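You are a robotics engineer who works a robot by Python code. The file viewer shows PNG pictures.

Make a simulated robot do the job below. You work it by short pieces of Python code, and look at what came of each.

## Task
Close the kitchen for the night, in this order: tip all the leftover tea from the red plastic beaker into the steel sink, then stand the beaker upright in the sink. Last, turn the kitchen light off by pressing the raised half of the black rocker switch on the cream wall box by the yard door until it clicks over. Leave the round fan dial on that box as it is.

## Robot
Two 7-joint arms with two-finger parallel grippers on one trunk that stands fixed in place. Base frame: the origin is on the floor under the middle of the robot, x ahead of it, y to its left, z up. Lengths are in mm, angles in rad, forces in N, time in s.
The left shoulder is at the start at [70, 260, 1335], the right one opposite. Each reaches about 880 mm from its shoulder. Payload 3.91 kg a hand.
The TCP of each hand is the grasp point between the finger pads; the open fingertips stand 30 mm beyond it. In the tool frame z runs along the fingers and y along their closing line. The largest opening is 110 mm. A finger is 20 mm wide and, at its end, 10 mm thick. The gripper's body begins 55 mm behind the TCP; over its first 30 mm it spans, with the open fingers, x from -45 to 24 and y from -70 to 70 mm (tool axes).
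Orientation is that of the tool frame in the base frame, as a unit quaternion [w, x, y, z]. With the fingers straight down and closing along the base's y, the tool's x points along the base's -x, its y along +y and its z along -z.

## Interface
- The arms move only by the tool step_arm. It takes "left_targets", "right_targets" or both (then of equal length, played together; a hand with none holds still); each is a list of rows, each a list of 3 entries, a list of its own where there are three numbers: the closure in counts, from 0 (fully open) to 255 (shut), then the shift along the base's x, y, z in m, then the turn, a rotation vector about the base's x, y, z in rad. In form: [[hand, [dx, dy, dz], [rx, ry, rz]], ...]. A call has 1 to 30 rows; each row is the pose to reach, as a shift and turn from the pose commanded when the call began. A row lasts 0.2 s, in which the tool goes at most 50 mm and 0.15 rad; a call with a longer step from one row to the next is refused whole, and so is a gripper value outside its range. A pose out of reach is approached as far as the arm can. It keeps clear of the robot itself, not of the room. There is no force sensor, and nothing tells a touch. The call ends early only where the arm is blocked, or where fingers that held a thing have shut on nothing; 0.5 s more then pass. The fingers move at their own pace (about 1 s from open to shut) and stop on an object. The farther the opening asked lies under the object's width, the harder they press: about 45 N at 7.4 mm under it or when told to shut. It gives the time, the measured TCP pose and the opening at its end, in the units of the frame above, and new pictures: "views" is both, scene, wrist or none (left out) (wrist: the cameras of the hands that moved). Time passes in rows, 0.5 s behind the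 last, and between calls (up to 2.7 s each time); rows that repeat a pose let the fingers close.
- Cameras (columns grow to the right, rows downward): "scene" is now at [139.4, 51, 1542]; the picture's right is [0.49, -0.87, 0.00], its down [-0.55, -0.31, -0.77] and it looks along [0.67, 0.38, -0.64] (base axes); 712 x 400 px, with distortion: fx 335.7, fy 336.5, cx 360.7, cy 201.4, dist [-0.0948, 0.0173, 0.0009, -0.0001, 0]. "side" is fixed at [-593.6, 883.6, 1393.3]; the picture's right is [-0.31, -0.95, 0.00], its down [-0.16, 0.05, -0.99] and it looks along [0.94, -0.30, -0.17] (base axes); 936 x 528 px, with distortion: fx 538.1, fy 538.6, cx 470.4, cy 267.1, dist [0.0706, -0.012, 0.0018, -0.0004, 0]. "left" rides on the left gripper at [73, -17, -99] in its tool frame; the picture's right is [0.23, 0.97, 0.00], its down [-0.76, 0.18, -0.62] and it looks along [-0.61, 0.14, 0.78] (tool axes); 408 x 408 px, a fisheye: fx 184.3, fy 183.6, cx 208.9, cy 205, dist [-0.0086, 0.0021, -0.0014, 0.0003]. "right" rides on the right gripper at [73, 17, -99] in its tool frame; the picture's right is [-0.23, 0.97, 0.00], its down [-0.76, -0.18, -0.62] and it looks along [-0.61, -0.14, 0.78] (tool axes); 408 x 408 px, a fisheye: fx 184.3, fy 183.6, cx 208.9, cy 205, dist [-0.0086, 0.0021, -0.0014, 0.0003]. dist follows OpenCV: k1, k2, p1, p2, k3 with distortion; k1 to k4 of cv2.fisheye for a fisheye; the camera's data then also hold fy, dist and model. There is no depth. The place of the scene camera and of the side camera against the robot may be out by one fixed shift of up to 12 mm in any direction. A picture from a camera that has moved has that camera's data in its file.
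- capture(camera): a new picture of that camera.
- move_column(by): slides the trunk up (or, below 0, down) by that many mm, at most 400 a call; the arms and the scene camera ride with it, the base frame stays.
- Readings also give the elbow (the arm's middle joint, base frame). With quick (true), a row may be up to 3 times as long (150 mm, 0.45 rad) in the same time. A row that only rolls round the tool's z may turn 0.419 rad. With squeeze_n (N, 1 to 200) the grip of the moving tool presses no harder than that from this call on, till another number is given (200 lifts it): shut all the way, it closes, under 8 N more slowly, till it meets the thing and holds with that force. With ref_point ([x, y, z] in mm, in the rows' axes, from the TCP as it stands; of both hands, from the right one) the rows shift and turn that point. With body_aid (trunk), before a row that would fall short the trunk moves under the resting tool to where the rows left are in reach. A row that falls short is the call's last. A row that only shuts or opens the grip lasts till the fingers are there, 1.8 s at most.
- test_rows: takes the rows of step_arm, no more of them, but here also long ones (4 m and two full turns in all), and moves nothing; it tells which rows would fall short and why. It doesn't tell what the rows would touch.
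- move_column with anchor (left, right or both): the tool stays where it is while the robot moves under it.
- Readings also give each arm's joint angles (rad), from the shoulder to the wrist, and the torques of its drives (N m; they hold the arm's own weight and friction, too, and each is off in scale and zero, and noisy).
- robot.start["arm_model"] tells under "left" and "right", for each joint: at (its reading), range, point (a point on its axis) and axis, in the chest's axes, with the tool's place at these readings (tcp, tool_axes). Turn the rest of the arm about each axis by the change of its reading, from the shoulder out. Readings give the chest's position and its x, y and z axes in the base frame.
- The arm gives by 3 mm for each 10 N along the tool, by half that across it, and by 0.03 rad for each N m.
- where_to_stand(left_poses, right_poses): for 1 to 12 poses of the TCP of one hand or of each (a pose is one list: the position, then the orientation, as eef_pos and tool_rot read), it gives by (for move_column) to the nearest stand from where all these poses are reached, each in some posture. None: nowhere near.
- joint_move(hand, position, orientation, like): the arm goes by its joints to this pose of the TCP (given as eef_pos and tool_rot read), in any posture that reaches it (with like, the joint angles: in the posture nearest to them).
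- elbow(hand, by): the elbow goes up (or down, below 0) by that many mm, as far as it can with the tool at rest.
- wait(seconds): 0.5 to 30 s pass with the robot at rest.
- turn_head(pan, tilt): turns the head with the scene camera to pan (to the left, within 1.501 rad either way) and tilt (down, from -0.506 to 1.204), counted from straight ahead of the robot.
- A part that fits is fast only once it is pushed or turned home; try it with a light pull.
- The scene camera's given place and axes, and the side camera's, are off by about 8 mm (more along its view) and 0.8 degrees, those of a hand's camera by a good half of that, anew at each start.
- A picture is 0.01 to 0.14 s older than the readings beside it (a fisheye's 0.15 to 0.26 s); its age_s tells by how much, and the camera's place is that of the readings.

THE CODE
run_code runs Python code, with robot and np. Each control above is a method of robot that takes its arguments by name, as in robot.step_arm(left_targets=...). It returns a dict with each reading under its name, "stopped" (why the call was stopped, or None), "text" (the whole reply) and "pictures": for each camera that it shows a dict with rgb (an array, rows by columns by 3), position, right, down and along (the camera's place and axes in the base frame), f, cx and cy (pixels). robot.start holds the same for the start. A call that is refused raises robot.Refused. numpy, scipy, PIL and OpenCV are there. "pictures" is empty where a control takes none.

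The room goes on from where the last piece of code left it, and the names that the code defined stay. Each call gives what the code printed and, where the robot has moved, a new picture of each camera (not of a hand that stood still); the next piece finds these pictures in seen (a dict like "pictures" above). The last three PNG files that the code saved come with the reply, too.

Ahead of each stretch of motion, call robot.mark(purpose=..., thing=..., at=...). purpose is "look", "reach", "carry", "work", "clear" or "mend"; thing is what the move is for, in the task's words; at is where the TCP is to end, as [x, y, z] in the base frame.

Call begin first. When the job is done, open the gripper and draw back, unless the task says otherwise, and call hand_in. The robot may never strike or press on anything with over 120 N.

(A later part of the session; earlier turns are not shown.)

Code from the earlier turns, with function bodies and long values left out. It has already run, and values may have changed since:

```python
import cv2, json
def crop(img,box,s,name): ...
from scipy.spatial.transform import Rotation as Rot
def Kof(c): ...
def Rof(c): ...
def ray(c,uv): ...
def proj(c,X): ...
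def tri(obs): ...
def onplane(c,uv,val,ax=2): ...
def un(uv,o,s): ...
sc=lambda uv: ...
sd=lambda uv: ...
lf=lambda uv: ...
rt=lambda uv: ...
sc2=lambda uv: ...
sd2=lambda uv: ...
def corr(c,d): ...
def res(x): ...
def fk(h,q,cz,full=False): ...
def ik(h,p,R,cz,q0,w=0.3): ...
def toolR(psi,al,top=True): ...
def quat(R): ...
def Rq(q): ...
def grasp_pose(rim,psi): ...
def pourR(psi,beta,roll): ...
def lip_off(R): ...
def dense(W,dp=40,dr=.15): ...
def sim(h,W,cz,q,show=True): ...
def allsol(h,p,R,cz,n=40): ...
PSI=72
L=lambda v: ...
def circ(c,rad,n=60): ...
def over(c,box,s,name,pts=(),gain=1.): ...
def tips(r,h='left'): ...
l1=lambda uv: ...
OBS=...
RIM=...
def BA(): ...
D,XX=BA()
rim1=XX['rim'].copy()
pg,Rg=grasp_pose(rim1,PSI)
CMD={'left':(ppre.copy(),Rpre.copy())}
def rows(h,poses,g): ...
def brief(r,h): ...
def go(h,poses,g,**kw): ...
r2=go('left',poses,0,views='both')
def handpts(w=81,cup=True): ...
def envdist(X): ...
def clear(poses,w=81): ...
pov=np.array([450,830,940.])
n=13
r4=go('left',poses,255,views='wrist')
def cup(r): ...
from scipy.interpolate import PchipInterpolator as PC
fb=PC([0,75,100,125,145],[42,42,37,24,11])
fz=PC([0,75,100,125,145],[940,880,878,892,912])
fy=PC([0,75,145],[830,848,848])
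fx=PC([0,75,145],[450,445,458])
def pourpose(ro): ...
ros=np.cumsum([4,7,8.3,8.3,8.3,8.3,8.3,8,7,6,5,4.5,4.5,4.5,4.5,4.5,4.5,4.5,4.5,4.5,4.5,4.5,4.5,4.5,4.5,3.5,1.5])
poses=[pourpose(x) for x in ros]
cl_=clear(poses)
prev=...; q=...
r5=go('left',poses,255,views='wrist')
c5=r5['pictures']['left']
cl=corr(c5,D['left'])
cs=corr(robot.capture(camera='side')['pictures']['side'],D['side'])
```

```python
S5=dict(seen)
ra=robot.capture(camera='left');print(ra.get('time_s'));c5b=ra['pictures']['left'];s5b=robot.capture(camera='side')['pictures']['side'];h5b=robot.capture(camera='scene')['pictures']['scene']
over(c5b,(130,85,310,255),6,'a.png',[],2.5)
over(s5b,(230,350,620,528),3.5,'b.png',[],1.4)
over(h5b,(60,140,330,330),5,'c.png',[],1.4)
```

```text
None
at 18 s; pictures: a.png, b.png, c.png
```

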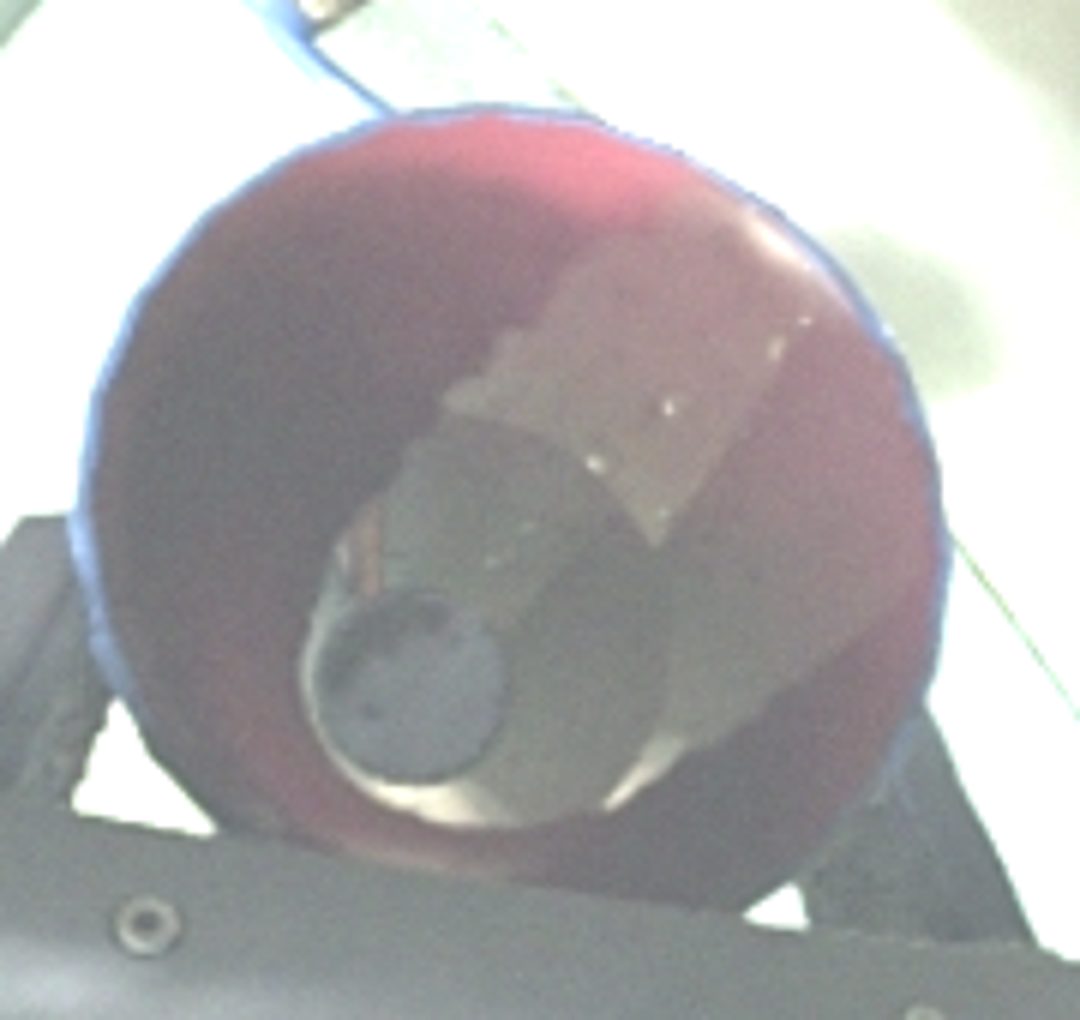

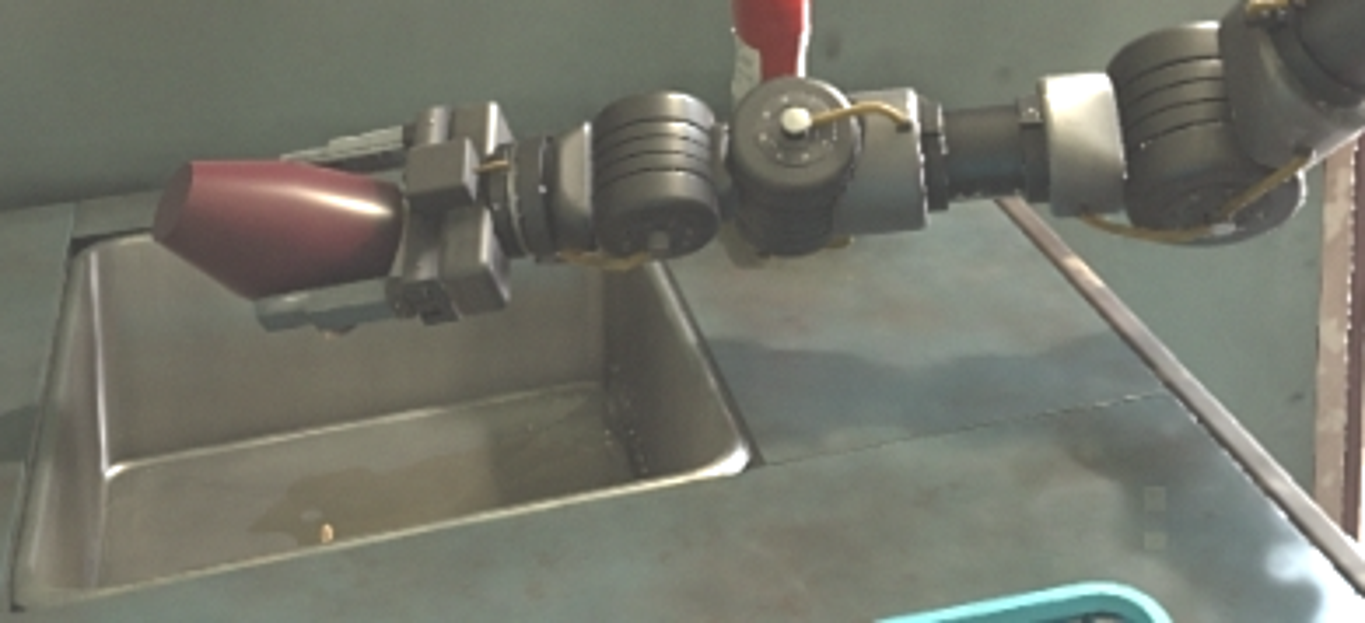

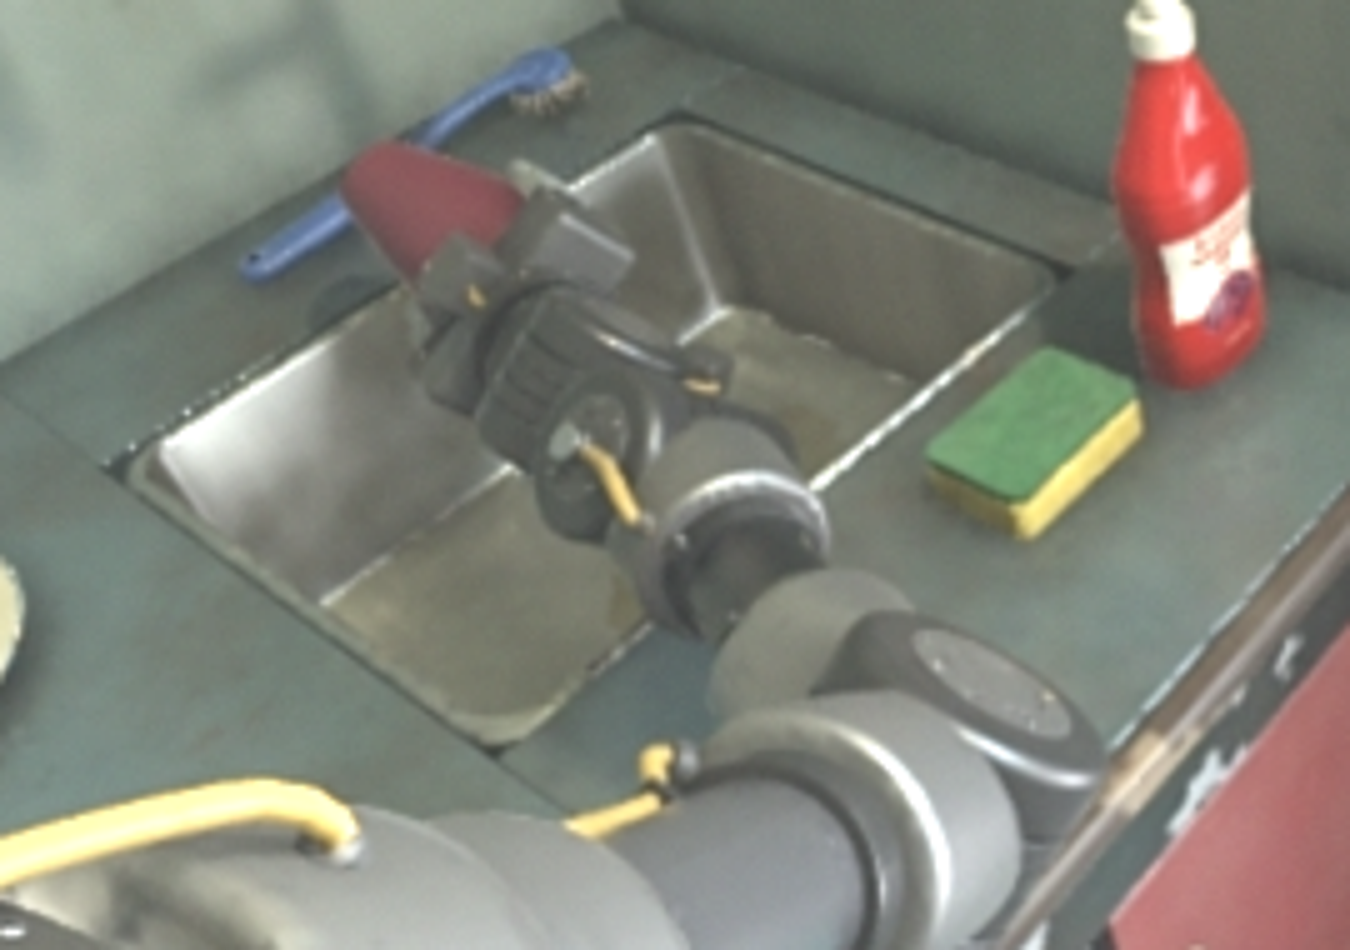

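```python
rw=robot.wait(seconds=1.5);brief(rw,'left')
c5b=robot.capture(camera='left')['pictures']['left'];s5b=robot.capture(camera='side')['pictures']['side']
over(c5b,(130,85,310,255),6,'a.png',[],2.5)
over(s5b,(230,350,620,528),3.5,'b.png',[],1.4)
```

```text
t 19.1 stopped None pos [458.6, 847.6, 912.2] w 80.2 
 q [0.719, 0.22, 1.372, 1.218, 0.049, -0.199, -0.086] elbow [315.5, 371.4, 966.5] 
 tau [17.25, 10.23, -6.57, 7.24, -1.39, 0.77, -0.02] chest [0.2, 0.0, 1234.6]
 err [ 0.1 -0.4 -1.6] [ 0.002 -0.004 -0.001]
at 19 s; pictures: scene, side, a.png, b.png
```

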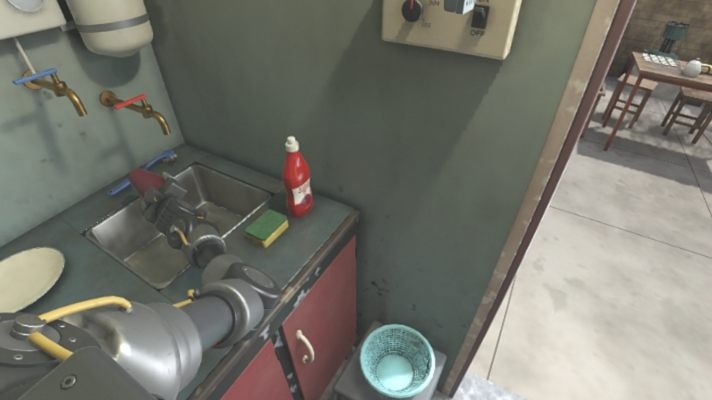

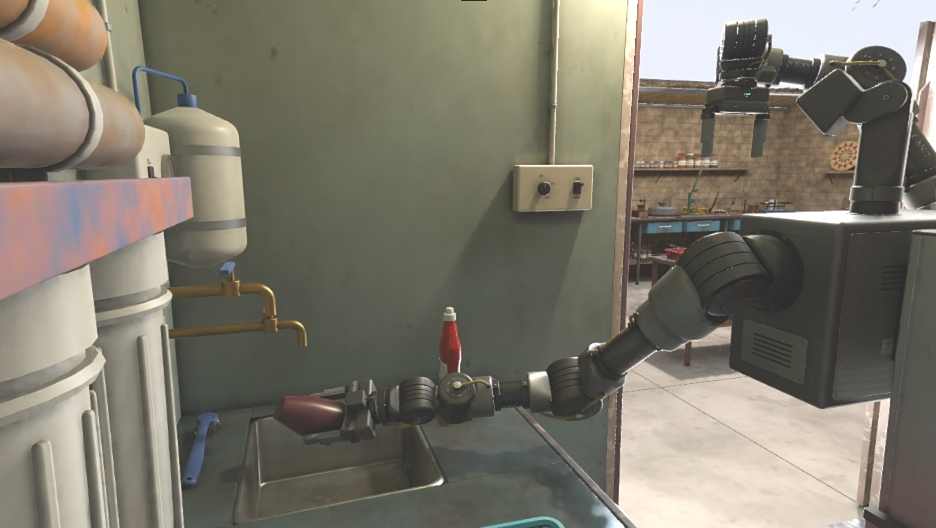

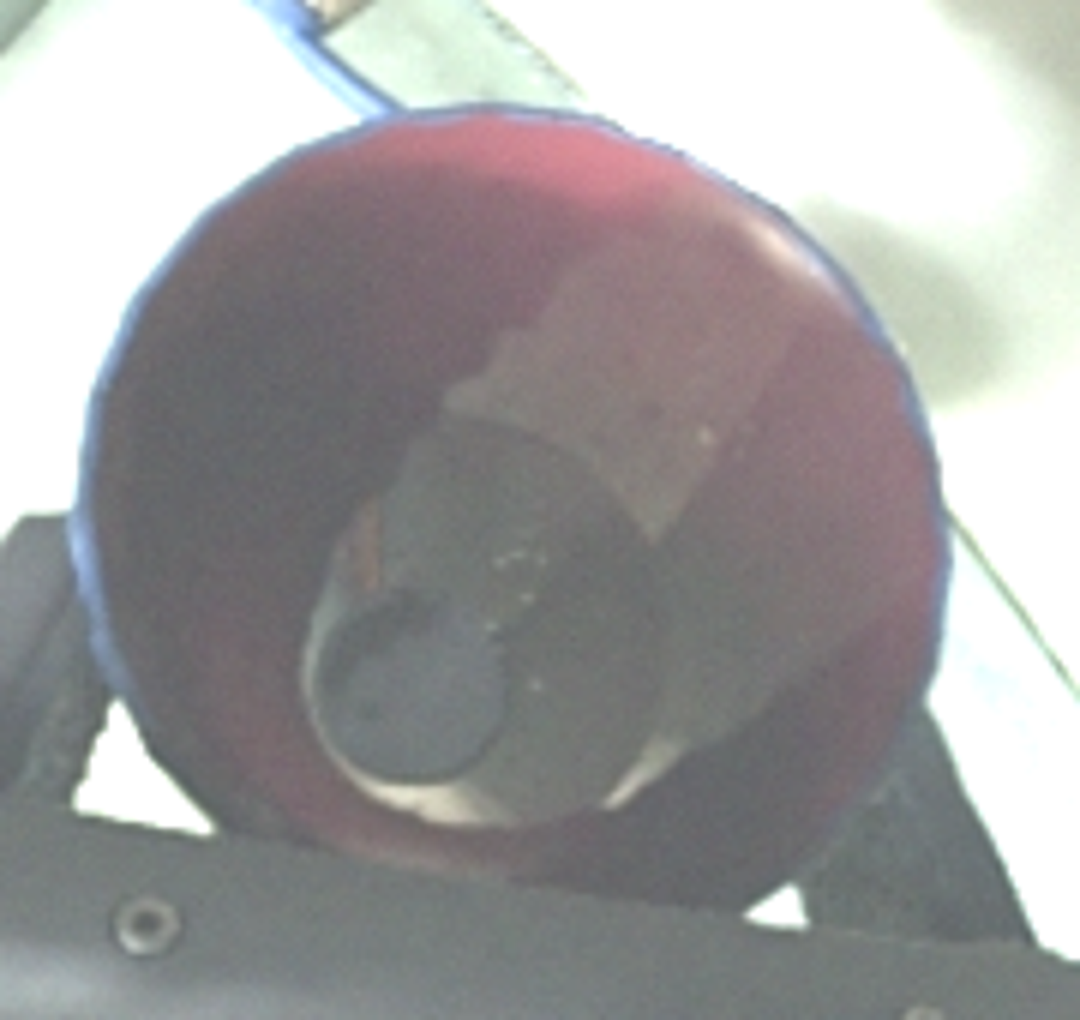

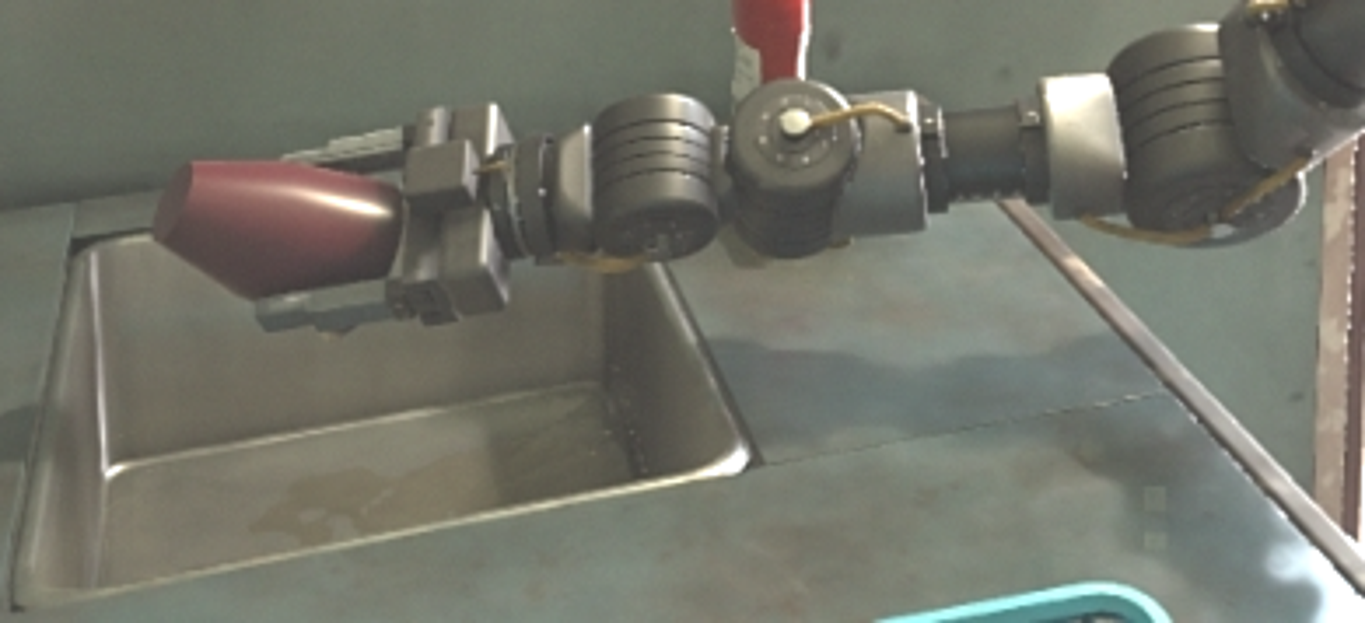

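```python
for k,uv in dict(nr=(230,393),fr=(917,373),fl=(737,50),nl=(287,20),bfl=(671,160),bnl=(321,152)).items(): OBS.append(('left',r2['pictures']['left'],k,un(uv,(40,20),3)))
for k,uv in dict(fl=(957,153),bnl=(28,410)).items(): OBS.append(('left',r4['pictures']['left'],k,un(uv,(110,80),5)))
OBS.append(('left',c5,'bnl',un((1098,447),(60,30),3.5)))
for k,uv in dict(nr=(492,755),fr=(1075,268),fl=(680,112),nl=(103,467),bfl=(724,310),wallcorner=(622,17)).items(): OBS.append(('scene',h5b,k,un(uv,(60,140),5)))
RIM.append(('left',r2['pictures']['left'],un(np.array([(515,253),(308,455),(752,480),(365,315),(688,318),(715,608),(345,580)]),(40,20),3)))
D,XX=BA();print(D)
for k in XX: print(k,XX[k].round(1))
pab=np.array([428,876,797.])
ros=146.5-np.cumsum([3.5,6.3,6.8,6.9,7,7.1,7.3,7.6,8,8.3,8.3,8.3,8.3,8.3,8.3,8.3,8.3,8,6.6,3.7,1.3]);ros[-1]=0;print(ros)
poses=[]
for i,x in enumerate(ros):
    p,R=pourpose(x);u=np.clip((i-5)/(len(ros)-6),0,1);u=u*u*(3-2*u)
    pb=pourpose(max(x,90))[0];poses.append((pb+(pab-pb)*u,R))
print(clear(poses));print(clear([(pab-[0,0,35],Rg)],110))
print(robot.test_rows(left_targets=rows('left',poses+[(pab-[0,0,45],Rg)],255))['text'])
```

```text
out left fl [0.157 2.506]
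  out left cap [0.697 1.948]
  out left wallcorner [0.743 2.329]
  out left nr [-1.794 -0.578]
  out left wallcorner [-0.961 -2.129]
  out left bfl [-1.923 -0.572]
  out left bnl [-1.937 -1.341]
  out left nr [ 1.749 -0.049]
  out left fl [-0.009  2.361]
  out left bnl [ 1.888 -0.253]
  tip left [0.57  0.097]
  tip left [0.503 0.823]
  tip left [-1.308 -0.222]
  tip left [-1.465 -0.457]
  tip right [-0.196 -0.107]
  tip right [0.295 0.038]
  tip side [ 0.142 -0.62 ]
  tip side [-0.548  0.016]
  tip side [-0.85  -0.757]
  tip side [ 0.042 -0.332]
cost 71.86573632002136 [-1.581 -0.483  0.602]
{'scene': array([ -0.553,   6.853, -10.136,  -0.002,   0.009,  -0.001]), 'side': array([-1.057,  3.957,  2.203, -0.005,  0.005,  0.   ]), 'left': array([ 0.541,  4.814, -6.468,  0.004, -0.005,  0.   ]), 'right': array([ 0.698,  0.654,  0.319, -0.008, -0.013,  0.   ])}
bBL [ 706.4  324.8 1292.2]
bBR [ 706.   111.3 1292.8]
bTL [ 706.2  324.6 1406. ]
bTR [ 706.1  112.9 1405.9]
basket [579.4 166.5 467.1]
bfl [655.7 978.7 680.4]
bluetap [ 409.4  928.  1136.3]
bnl [299.6 984.  680.6]
cap [ 656.6  526.4 1058.6]
dial [ 681.2  263.4 1350.4]
drain [469.3 793.  712.6]
fl [677.  994.8 834.1]
fr [675.7 639.  834.3]
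nl [282.3 993.1 833.9]
nr [281.7 639.5 834.3]
redtap [ 559.7  877.2 1028.9]
rim [376.2 561.2 949.1]
sBL [ 701.5  170.  1333.1]
sBR [ 701.3  147.4 1333.8]
sTL [ 703.   170.1 1364.9]
sTR [ 702.6  148.3 1365.3]
wallcorner [ 745.9 1142.6  832.4]
[143.  136.7 129.9 123.  116.  108.9 101.6  94.   86.   77.7  69.4  61.1
  52.8  44.5  36.2  27.9  19.6  11.6   5.    1.3   0. ]
[[ 54.  61.  69.  77.  77.  76.  77.  80.  84.  89.  82.  76.  72.  66.
   58.  47.  40.  36.  32.  32.  33.]
 [ 93.  97. 103. 106. 104. 101. 100. 101. 107. 101.  95.  91.  91.  94.
  100. 109. 119. 131. 142. 149. 151.]]
[[ 33.]
 [171.]]
every row is in reach
at 19 s; pictures: scene, side
```

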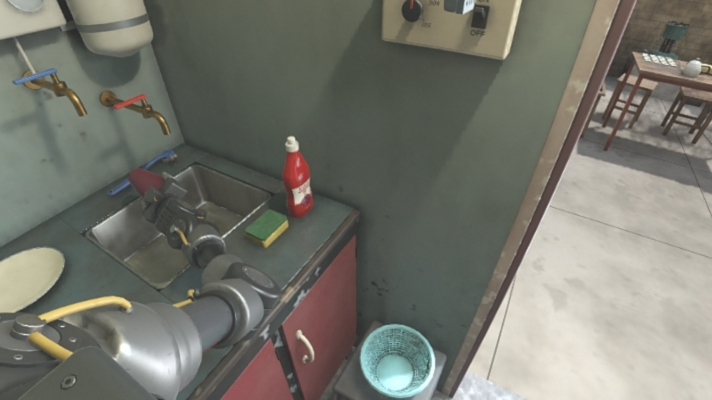

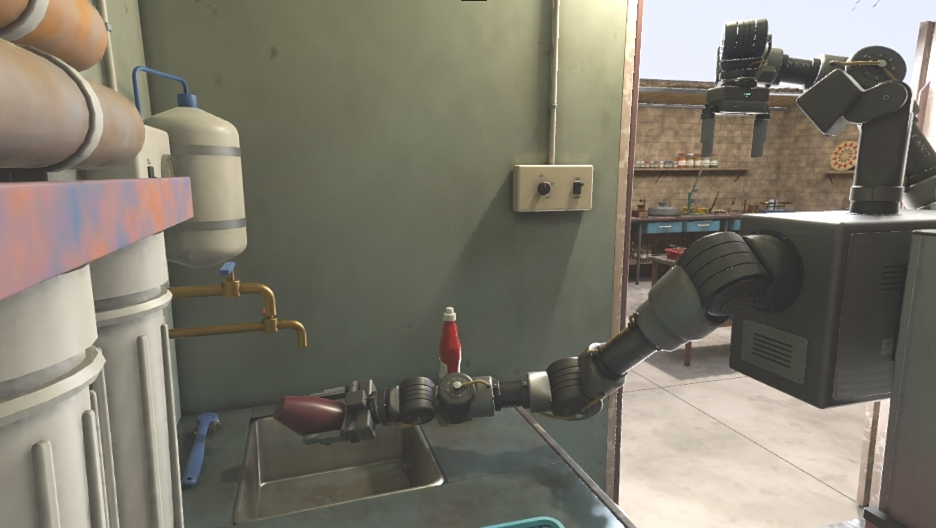

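```python
robot.mark(purpose='carry',thing='red plastic beaker',at=[428.,876.,763.])
r6=go('left',poses,255,views='both')
c6=r6['pictures']['left'];cl=corr(c6,D['left']);s6=robot.capture(camera='side')['pictures']['side'];cs=corr(s6,D['side'])
pts=cup(r6)+[np.array([XX[k] for k in('nr','fr','fl','nl','bfl','bnl')])]
over(cl,(0,0,408,330),3.2,'a.png',pts,1.4)
over(cs,(230,290,620,528),3.5,'b.png',pts,1.4)
```

```text
t 23.7 stopped None pos [430.1, 876.2, 796.3] w 80.2 
 q [1.143, 0.564, 2.185, 0.834, 0.23, -0.202, 1.422] elbow [344.2, 486.0, 1092.6] 
 tau [18.09, 7.65, -6.7, 0.37, -1.57, -0.24, -0.08] chest [0.3, 0.0, 1234.7]
 err [ 2.1  0.2 -0.7] [ 0.004  0.002 -0.005]
at 24 s; pictures: scene, left, side, a.png, b.png
```

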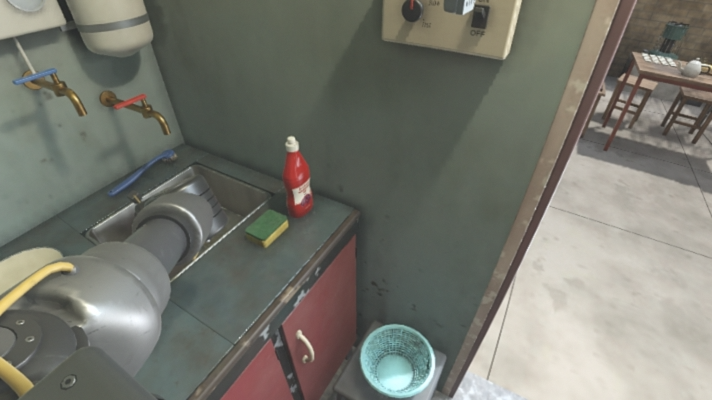

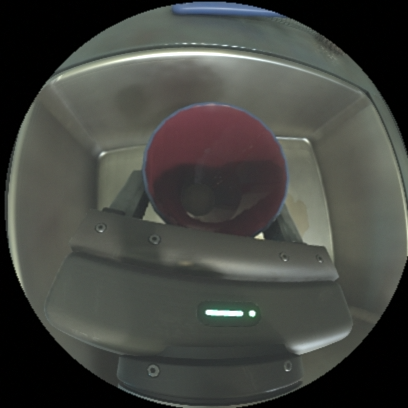

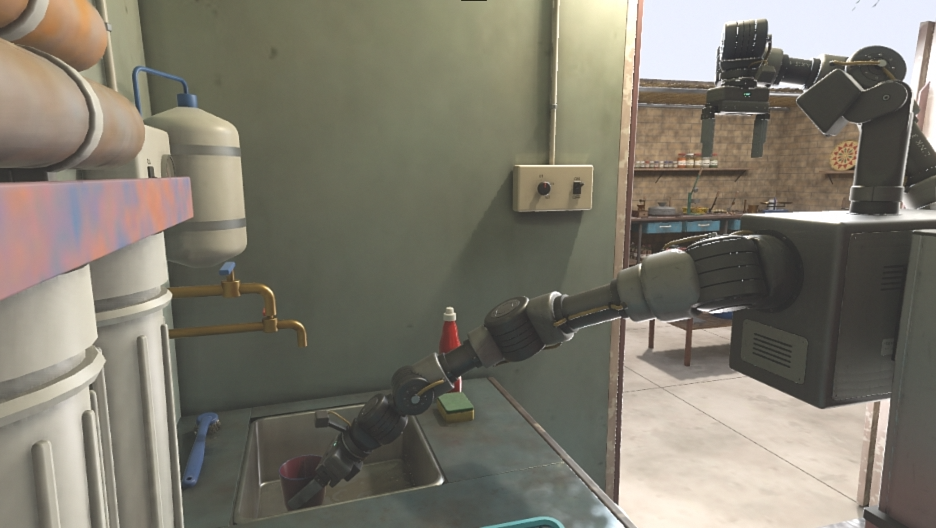

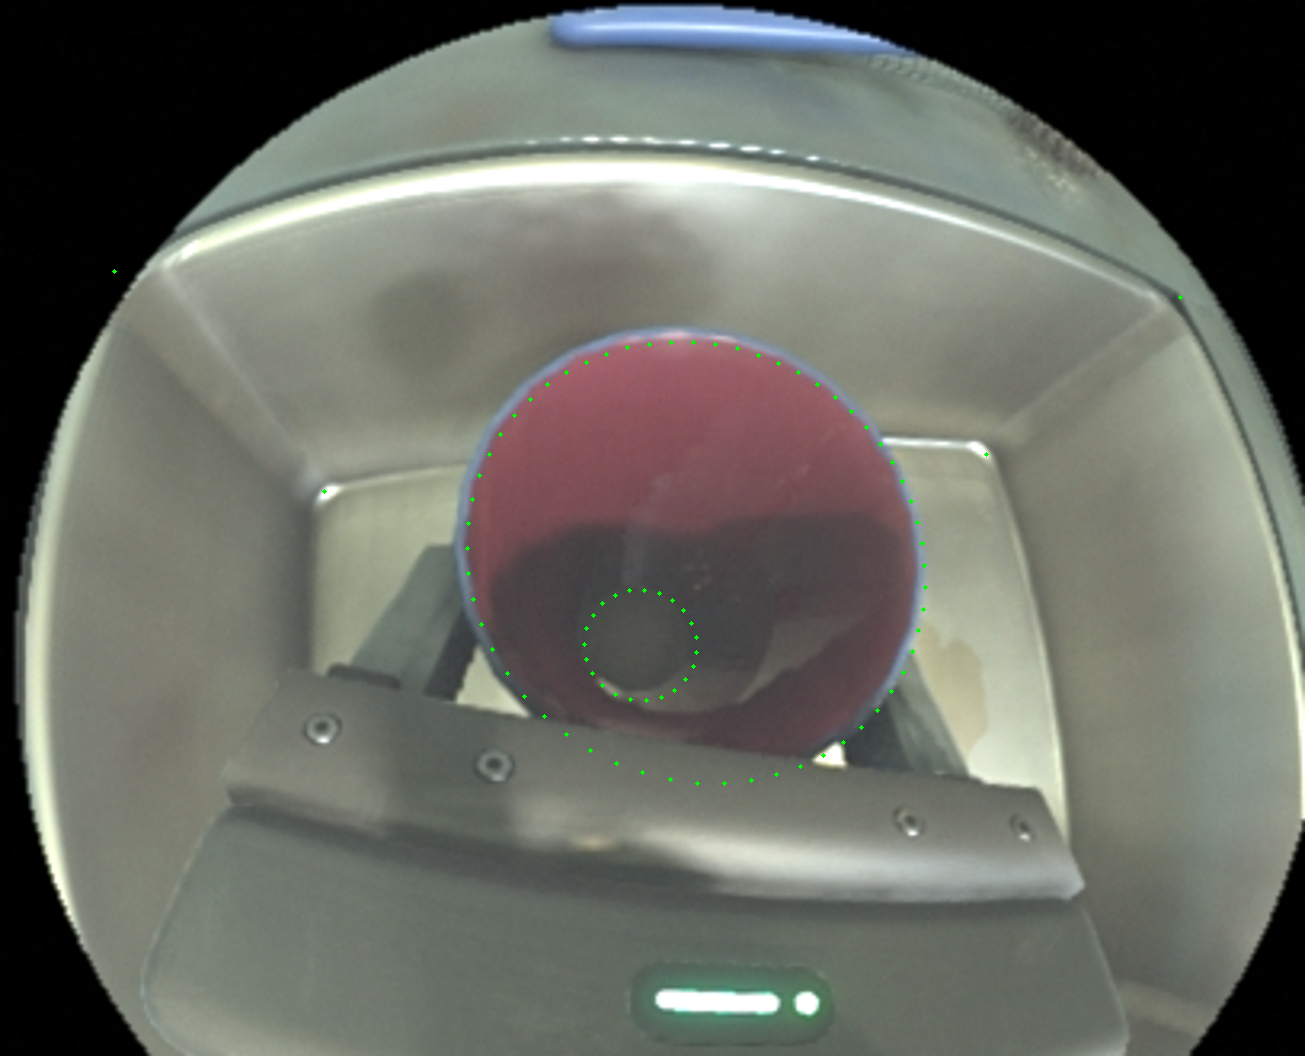

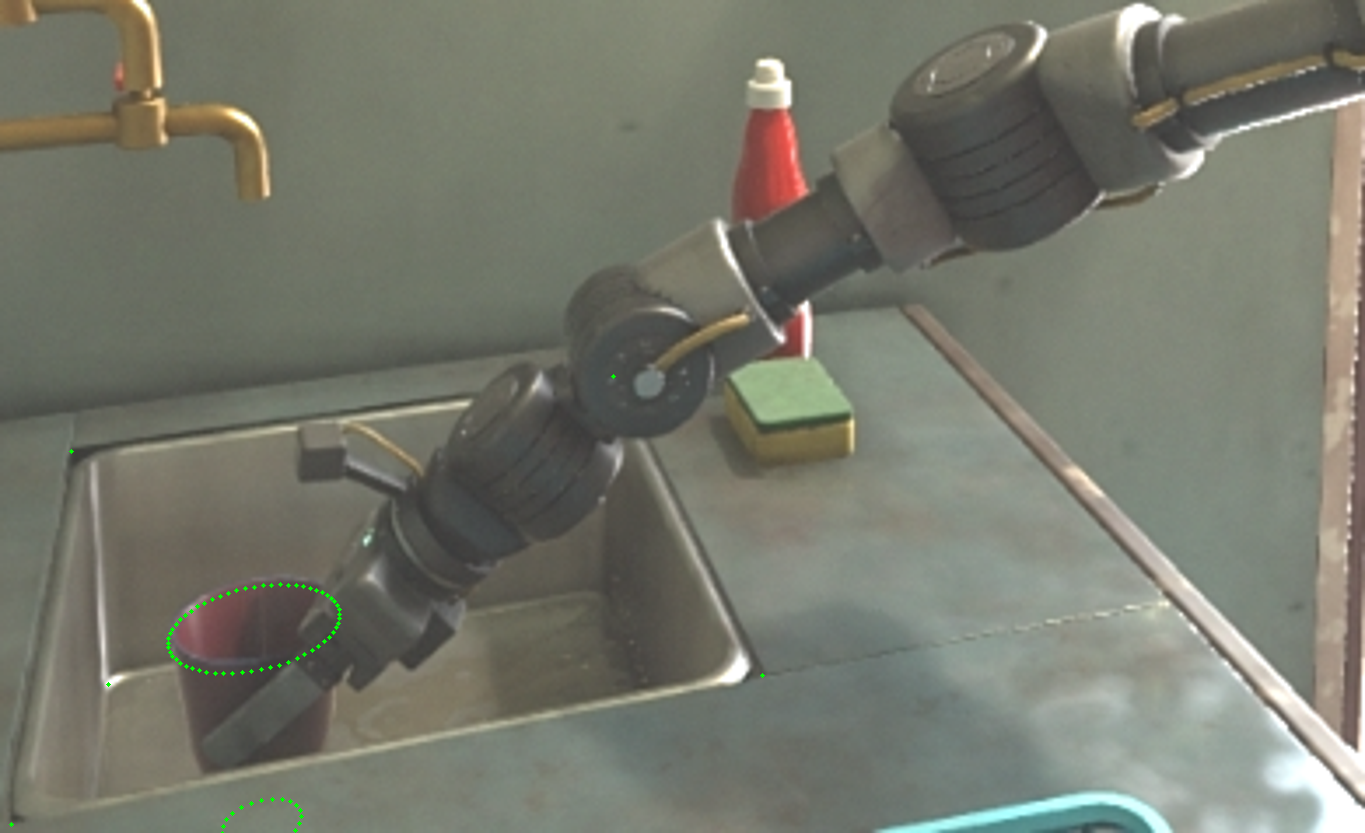

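```python
pset=np.array([428,876,762.])
r7=go('left',[(np.array([428,876,z],float),Rg) for z in (787,777,770,766,763.5,762)],255,views='wrist')
c7=r7['pictures']['left'];cl=corr(c7,D['left']);s7=robot.capture(camera='side')['pictures']['side'];cs=corr(s7,D['side'])
pts=cup(r7)+[np.array([XX[k] for k in('nr','fr','fl','nl','bfl','bnl')])]
over(cl,(0,0,408,330),3.2,'a.png',pts,1.4)
over(cs,(230,290,620,528),3.5,'b.png',pts,1.4)
```

```text
t 25.1 stopped None pos [429.0, 874.9, 763.2] w 80.2 
 q [1.009, 0.588, 2.182, 0.654, 0.202, -0.133, 1.552] elbow [315.1, 491.3, 1061.6] 
 tau [16.55, 10.33, -5.77, 0.62, -1.74, -0.09, -0.05] chest [0.2, 0.1, 1234.6]
 err [ 1.  -1.1  1.2] [ 0.004  0.004 -0.003]
at 25 s; pictures: scene, left, side, a.png, b.png
```

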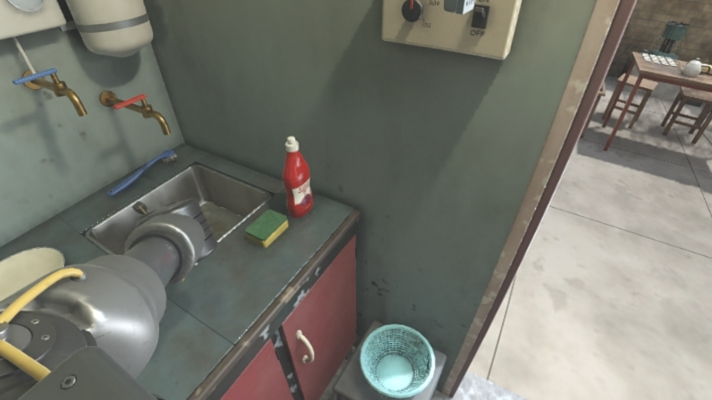

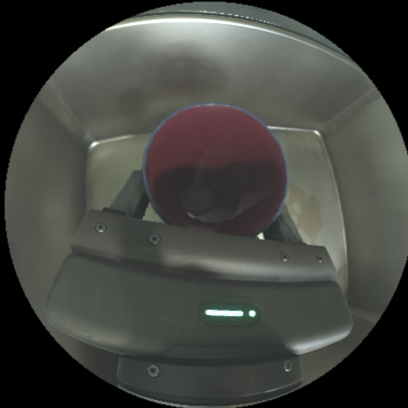

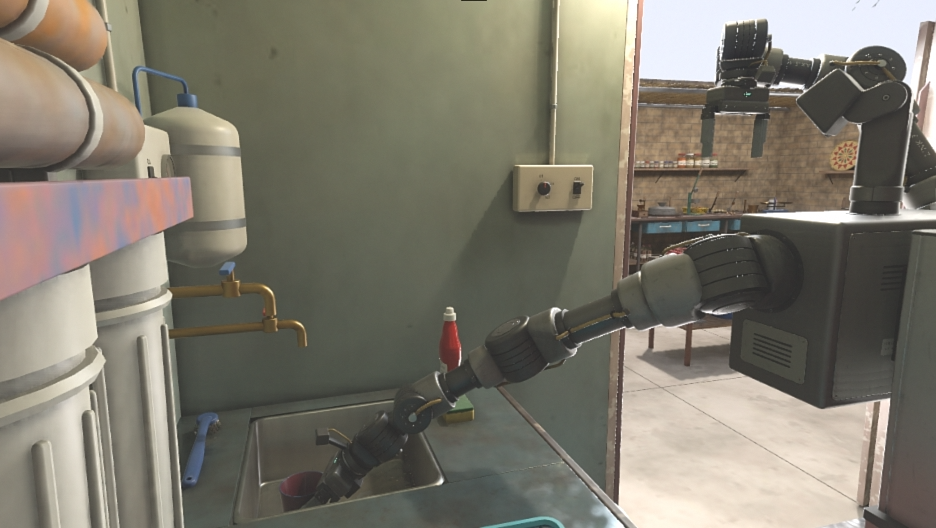

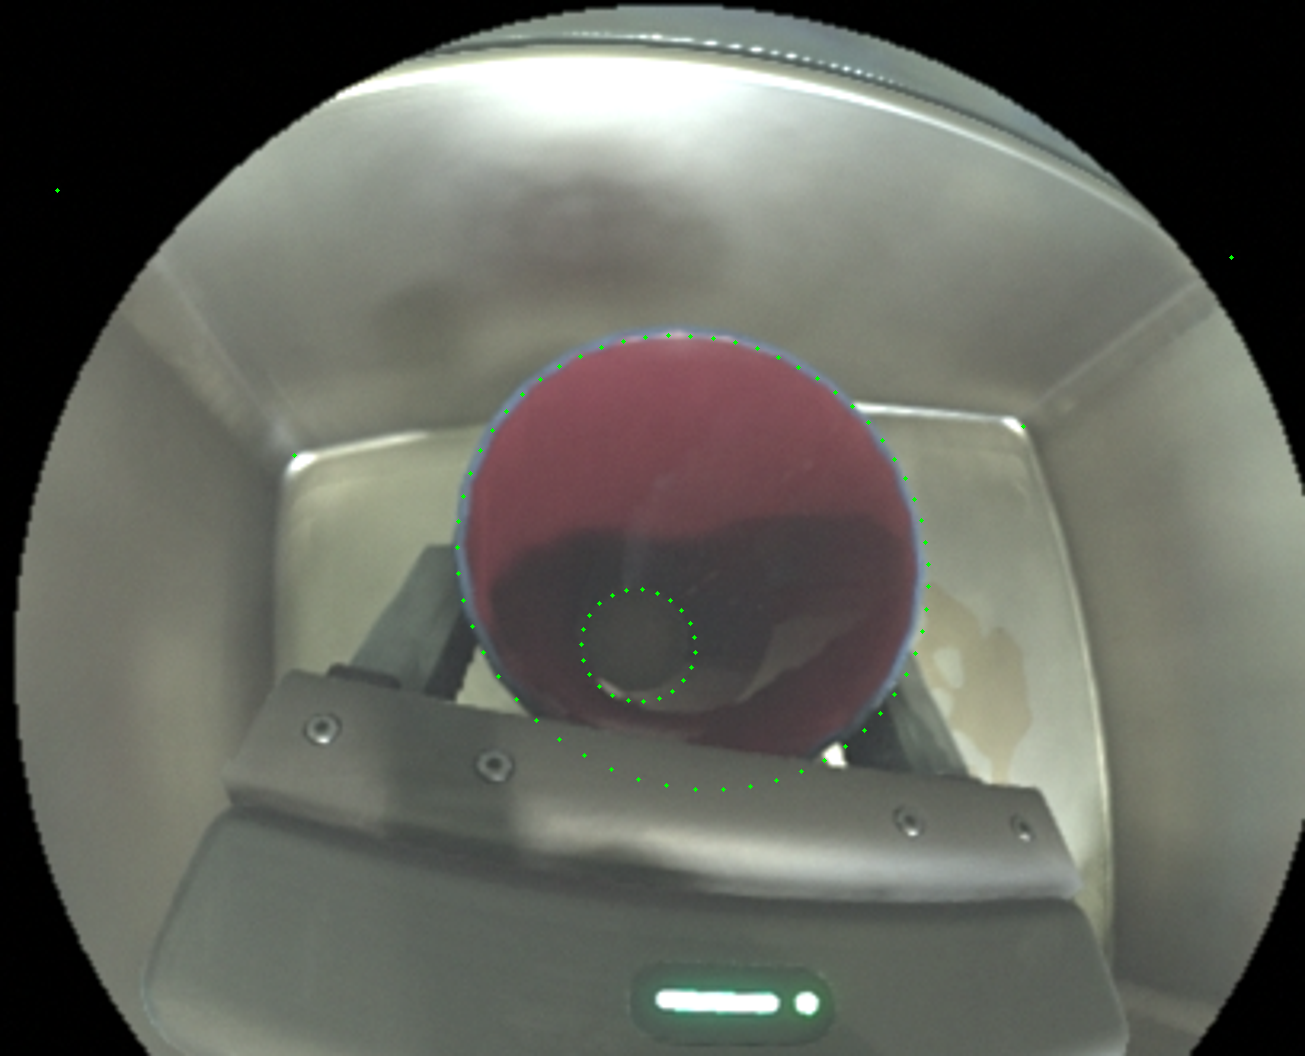

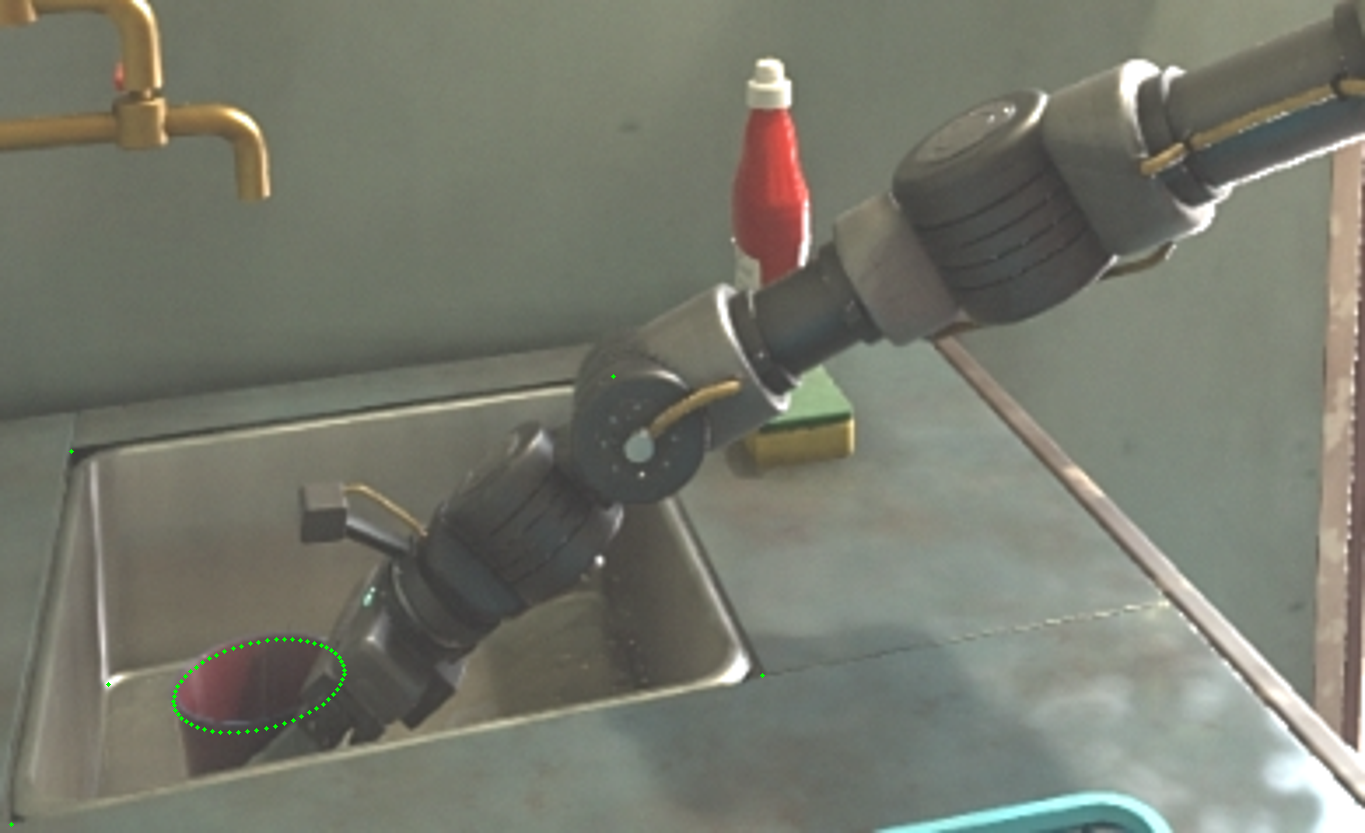

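```python
r8=go('left',[(np.array([428,876,z],float),Rg) for z in (759.5,757)],255,views='wrist')
c8=r8['pictures']['left'];cl=corr(c8,D['left'])
def shift(a,b,box):
    x0,y0,x1,y1=box;f=lambda c:cv2.cvtColor(c['rgb'],cv2.COLOR_RGB2GRAY).astype(np.float32)[y0:y1,x0:x1]
    w=np.eye(2,3,dtype=np.float32);cc,w=cv2.findTransformECC(f(a),f(b),w,cv2.MOTION_TRANSLATION,(3,100,1e-6),None,3);return w[:,2].round(2),round(cc,3)
for a,b in((c6,c7),(c7,c8)): print([shift(a,b,bx) for bx in((175,95,250,125),(178,200,260,230),(290,175,330,235))])
over(cl,(0,0,408,330),3.2,'a.png',cup(r8),1.4)
```

```text
t 26.1 stopped None pos [428.7, 876.5, 760.8] w 80.3 
 q [0.993, 0.597, 2.189, 0.625, 0.194, -0.119, 1.559] elbow [308.8, 496.8, 1057.0] 
 tau [13.0, 8.1, -3.75, 1.03, -0.19, 0.06, -0.03] chest [-0.4, -0.7, 1235.6]
 err [0.7 0.5 3.8] [ 0.008  0.001 -0.002]
Traceback (most recent call last):
  File "code23", line 7, in <module>
    for a,b in((c6,c7),(c7,c8)): print([shift(a,b,bx) for bx in((175,95,250,125),(178,200,260,230),(290,175,330,235))])
                                        ~~~~~^^^^^^^^
  File "code23", line 6, in shift
    w=np.eye(2,3,dtype=np.float32);cc,w=cv2.findTransformECC(f(a),f(b),w,cv2.MOTION_TRANSLATION,(3,100,1e-6),None,3);return w[:,2].round(2),round(cc,3)
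                                        ~~~~~~~~~~~~~~~~~~~~^^^^^^^^^^^^^^^^^^^^^^^^^^^^^^^^^^^^^^^^^^^^^^^^^^^^^^^^
cv2.error: OpenCV(4.12.0) /io/opencv/modules/video/src/ecc.cpp:589: error: (-7:Iterations do not converge) The algorithm stopped before its convergence. The correlation is going to be minimized. Images may be uncorrelated or non-overlapped in function 'findTransformECC'
at 26 s; pictures: scene, side
```

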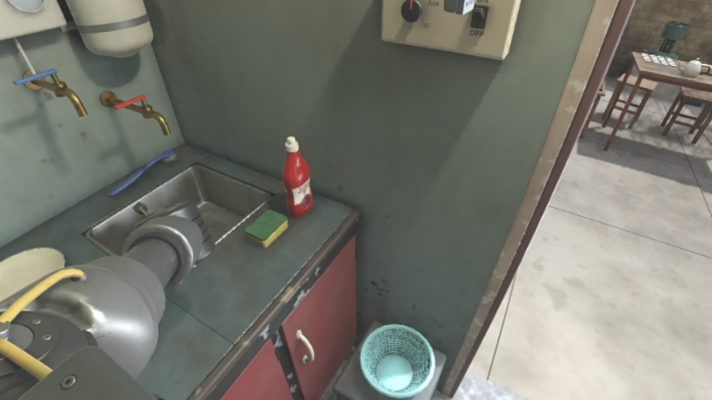

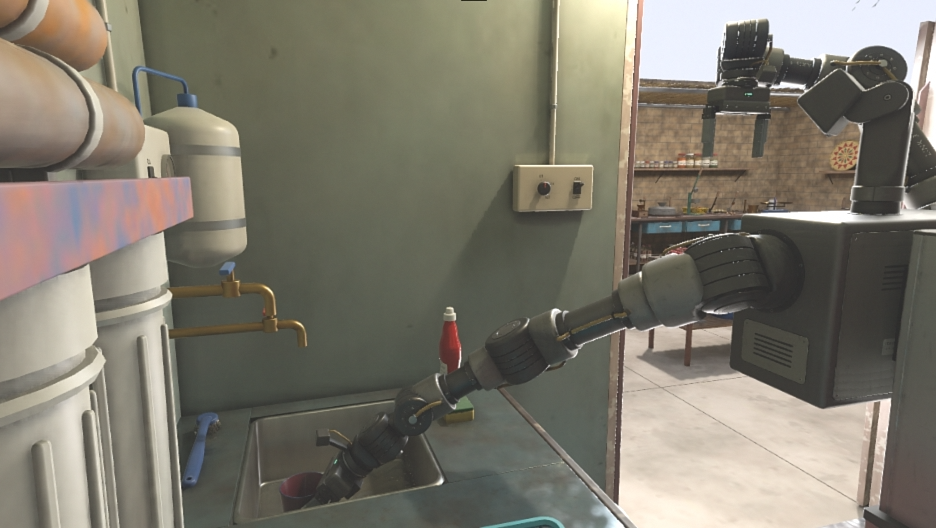

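```python
p0=np.array([428,876,760.]);pend=np.array([398,770,925.])
poses=[(p0,Rg)]*4;g=[55,30,0,0]
for a,b in((.07,.06),(.2,.17),(.38,.32),(.58,.52),(.77,.73),(.92,.9),(1,1)):
    poses.append((p0+(pend-p0)*[b,b,a],Rg));g.append(0)
print(clear(poses,110))
robot.mark(purpose='clear',thing='red plastic beaker',at=L(pend))
r9=go('left',poses[:3],g[:3],views='wrist')
over(r9['pictures']['left'],(60,60,360,280),3,'c.png',[],1.4)
if r9['left_gripper_width']>104:
    r10=go('left',poses[4:],0,views='wrist')
    c10=r10['pictures']['left'];cl=corr(c10,D['left']);cs=corr(robot.capture(camera='side')['pictures']['side'],D['side'])
    over(cl,(60,0,360,260),4,'a.png',cup(r8),1.4)
    over(cs,(230,290,620,528),3.5,'b.png',cup(r8),1.4)
```

```text
[[ 33.  33.  33.  33.  31.  28.  30.  38.  60.  72.  80.]
 [172. 172. 172. 172. 167. 160. 155. 158. 154. 157. 162.]]
t 27.2 stopped None pos [426.8, 876.4, 760.4] w 109.6 
 q [1.0, 0.59, 2.189, 0.649, 0.199, -0.138, 1.557] elbow [312.8, 491.6, 1057.4] 
 tau [17.15, 9.69, -5.74, 0.61, -1.55, -0.07, -0.06] chest [0.6, 0.3, 1234.2]
 err [-1.2  0.4  0.4] [ 0.001 -0.004 -0.003]
t 29.1 stopped None pos [398.4, 767.9, 924.3] w 109.6 
 q [1.438, 0.204, 1.908, 1.688, 0.482, -0.579, 1.246] elbow [427.9, 366.2, 1178.6] 
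 tau [19.41, 1.43, -9.27, 1.14, -1.36, -0.21, 0.01] chest [0.5, 0.0, 1234.2]
 err [ 0.4 -2.1 -0.7] [-0.001 -0.004 -0.005]
at 29 s; pictures: scene, left, side, c.png, a.png, b.png
```

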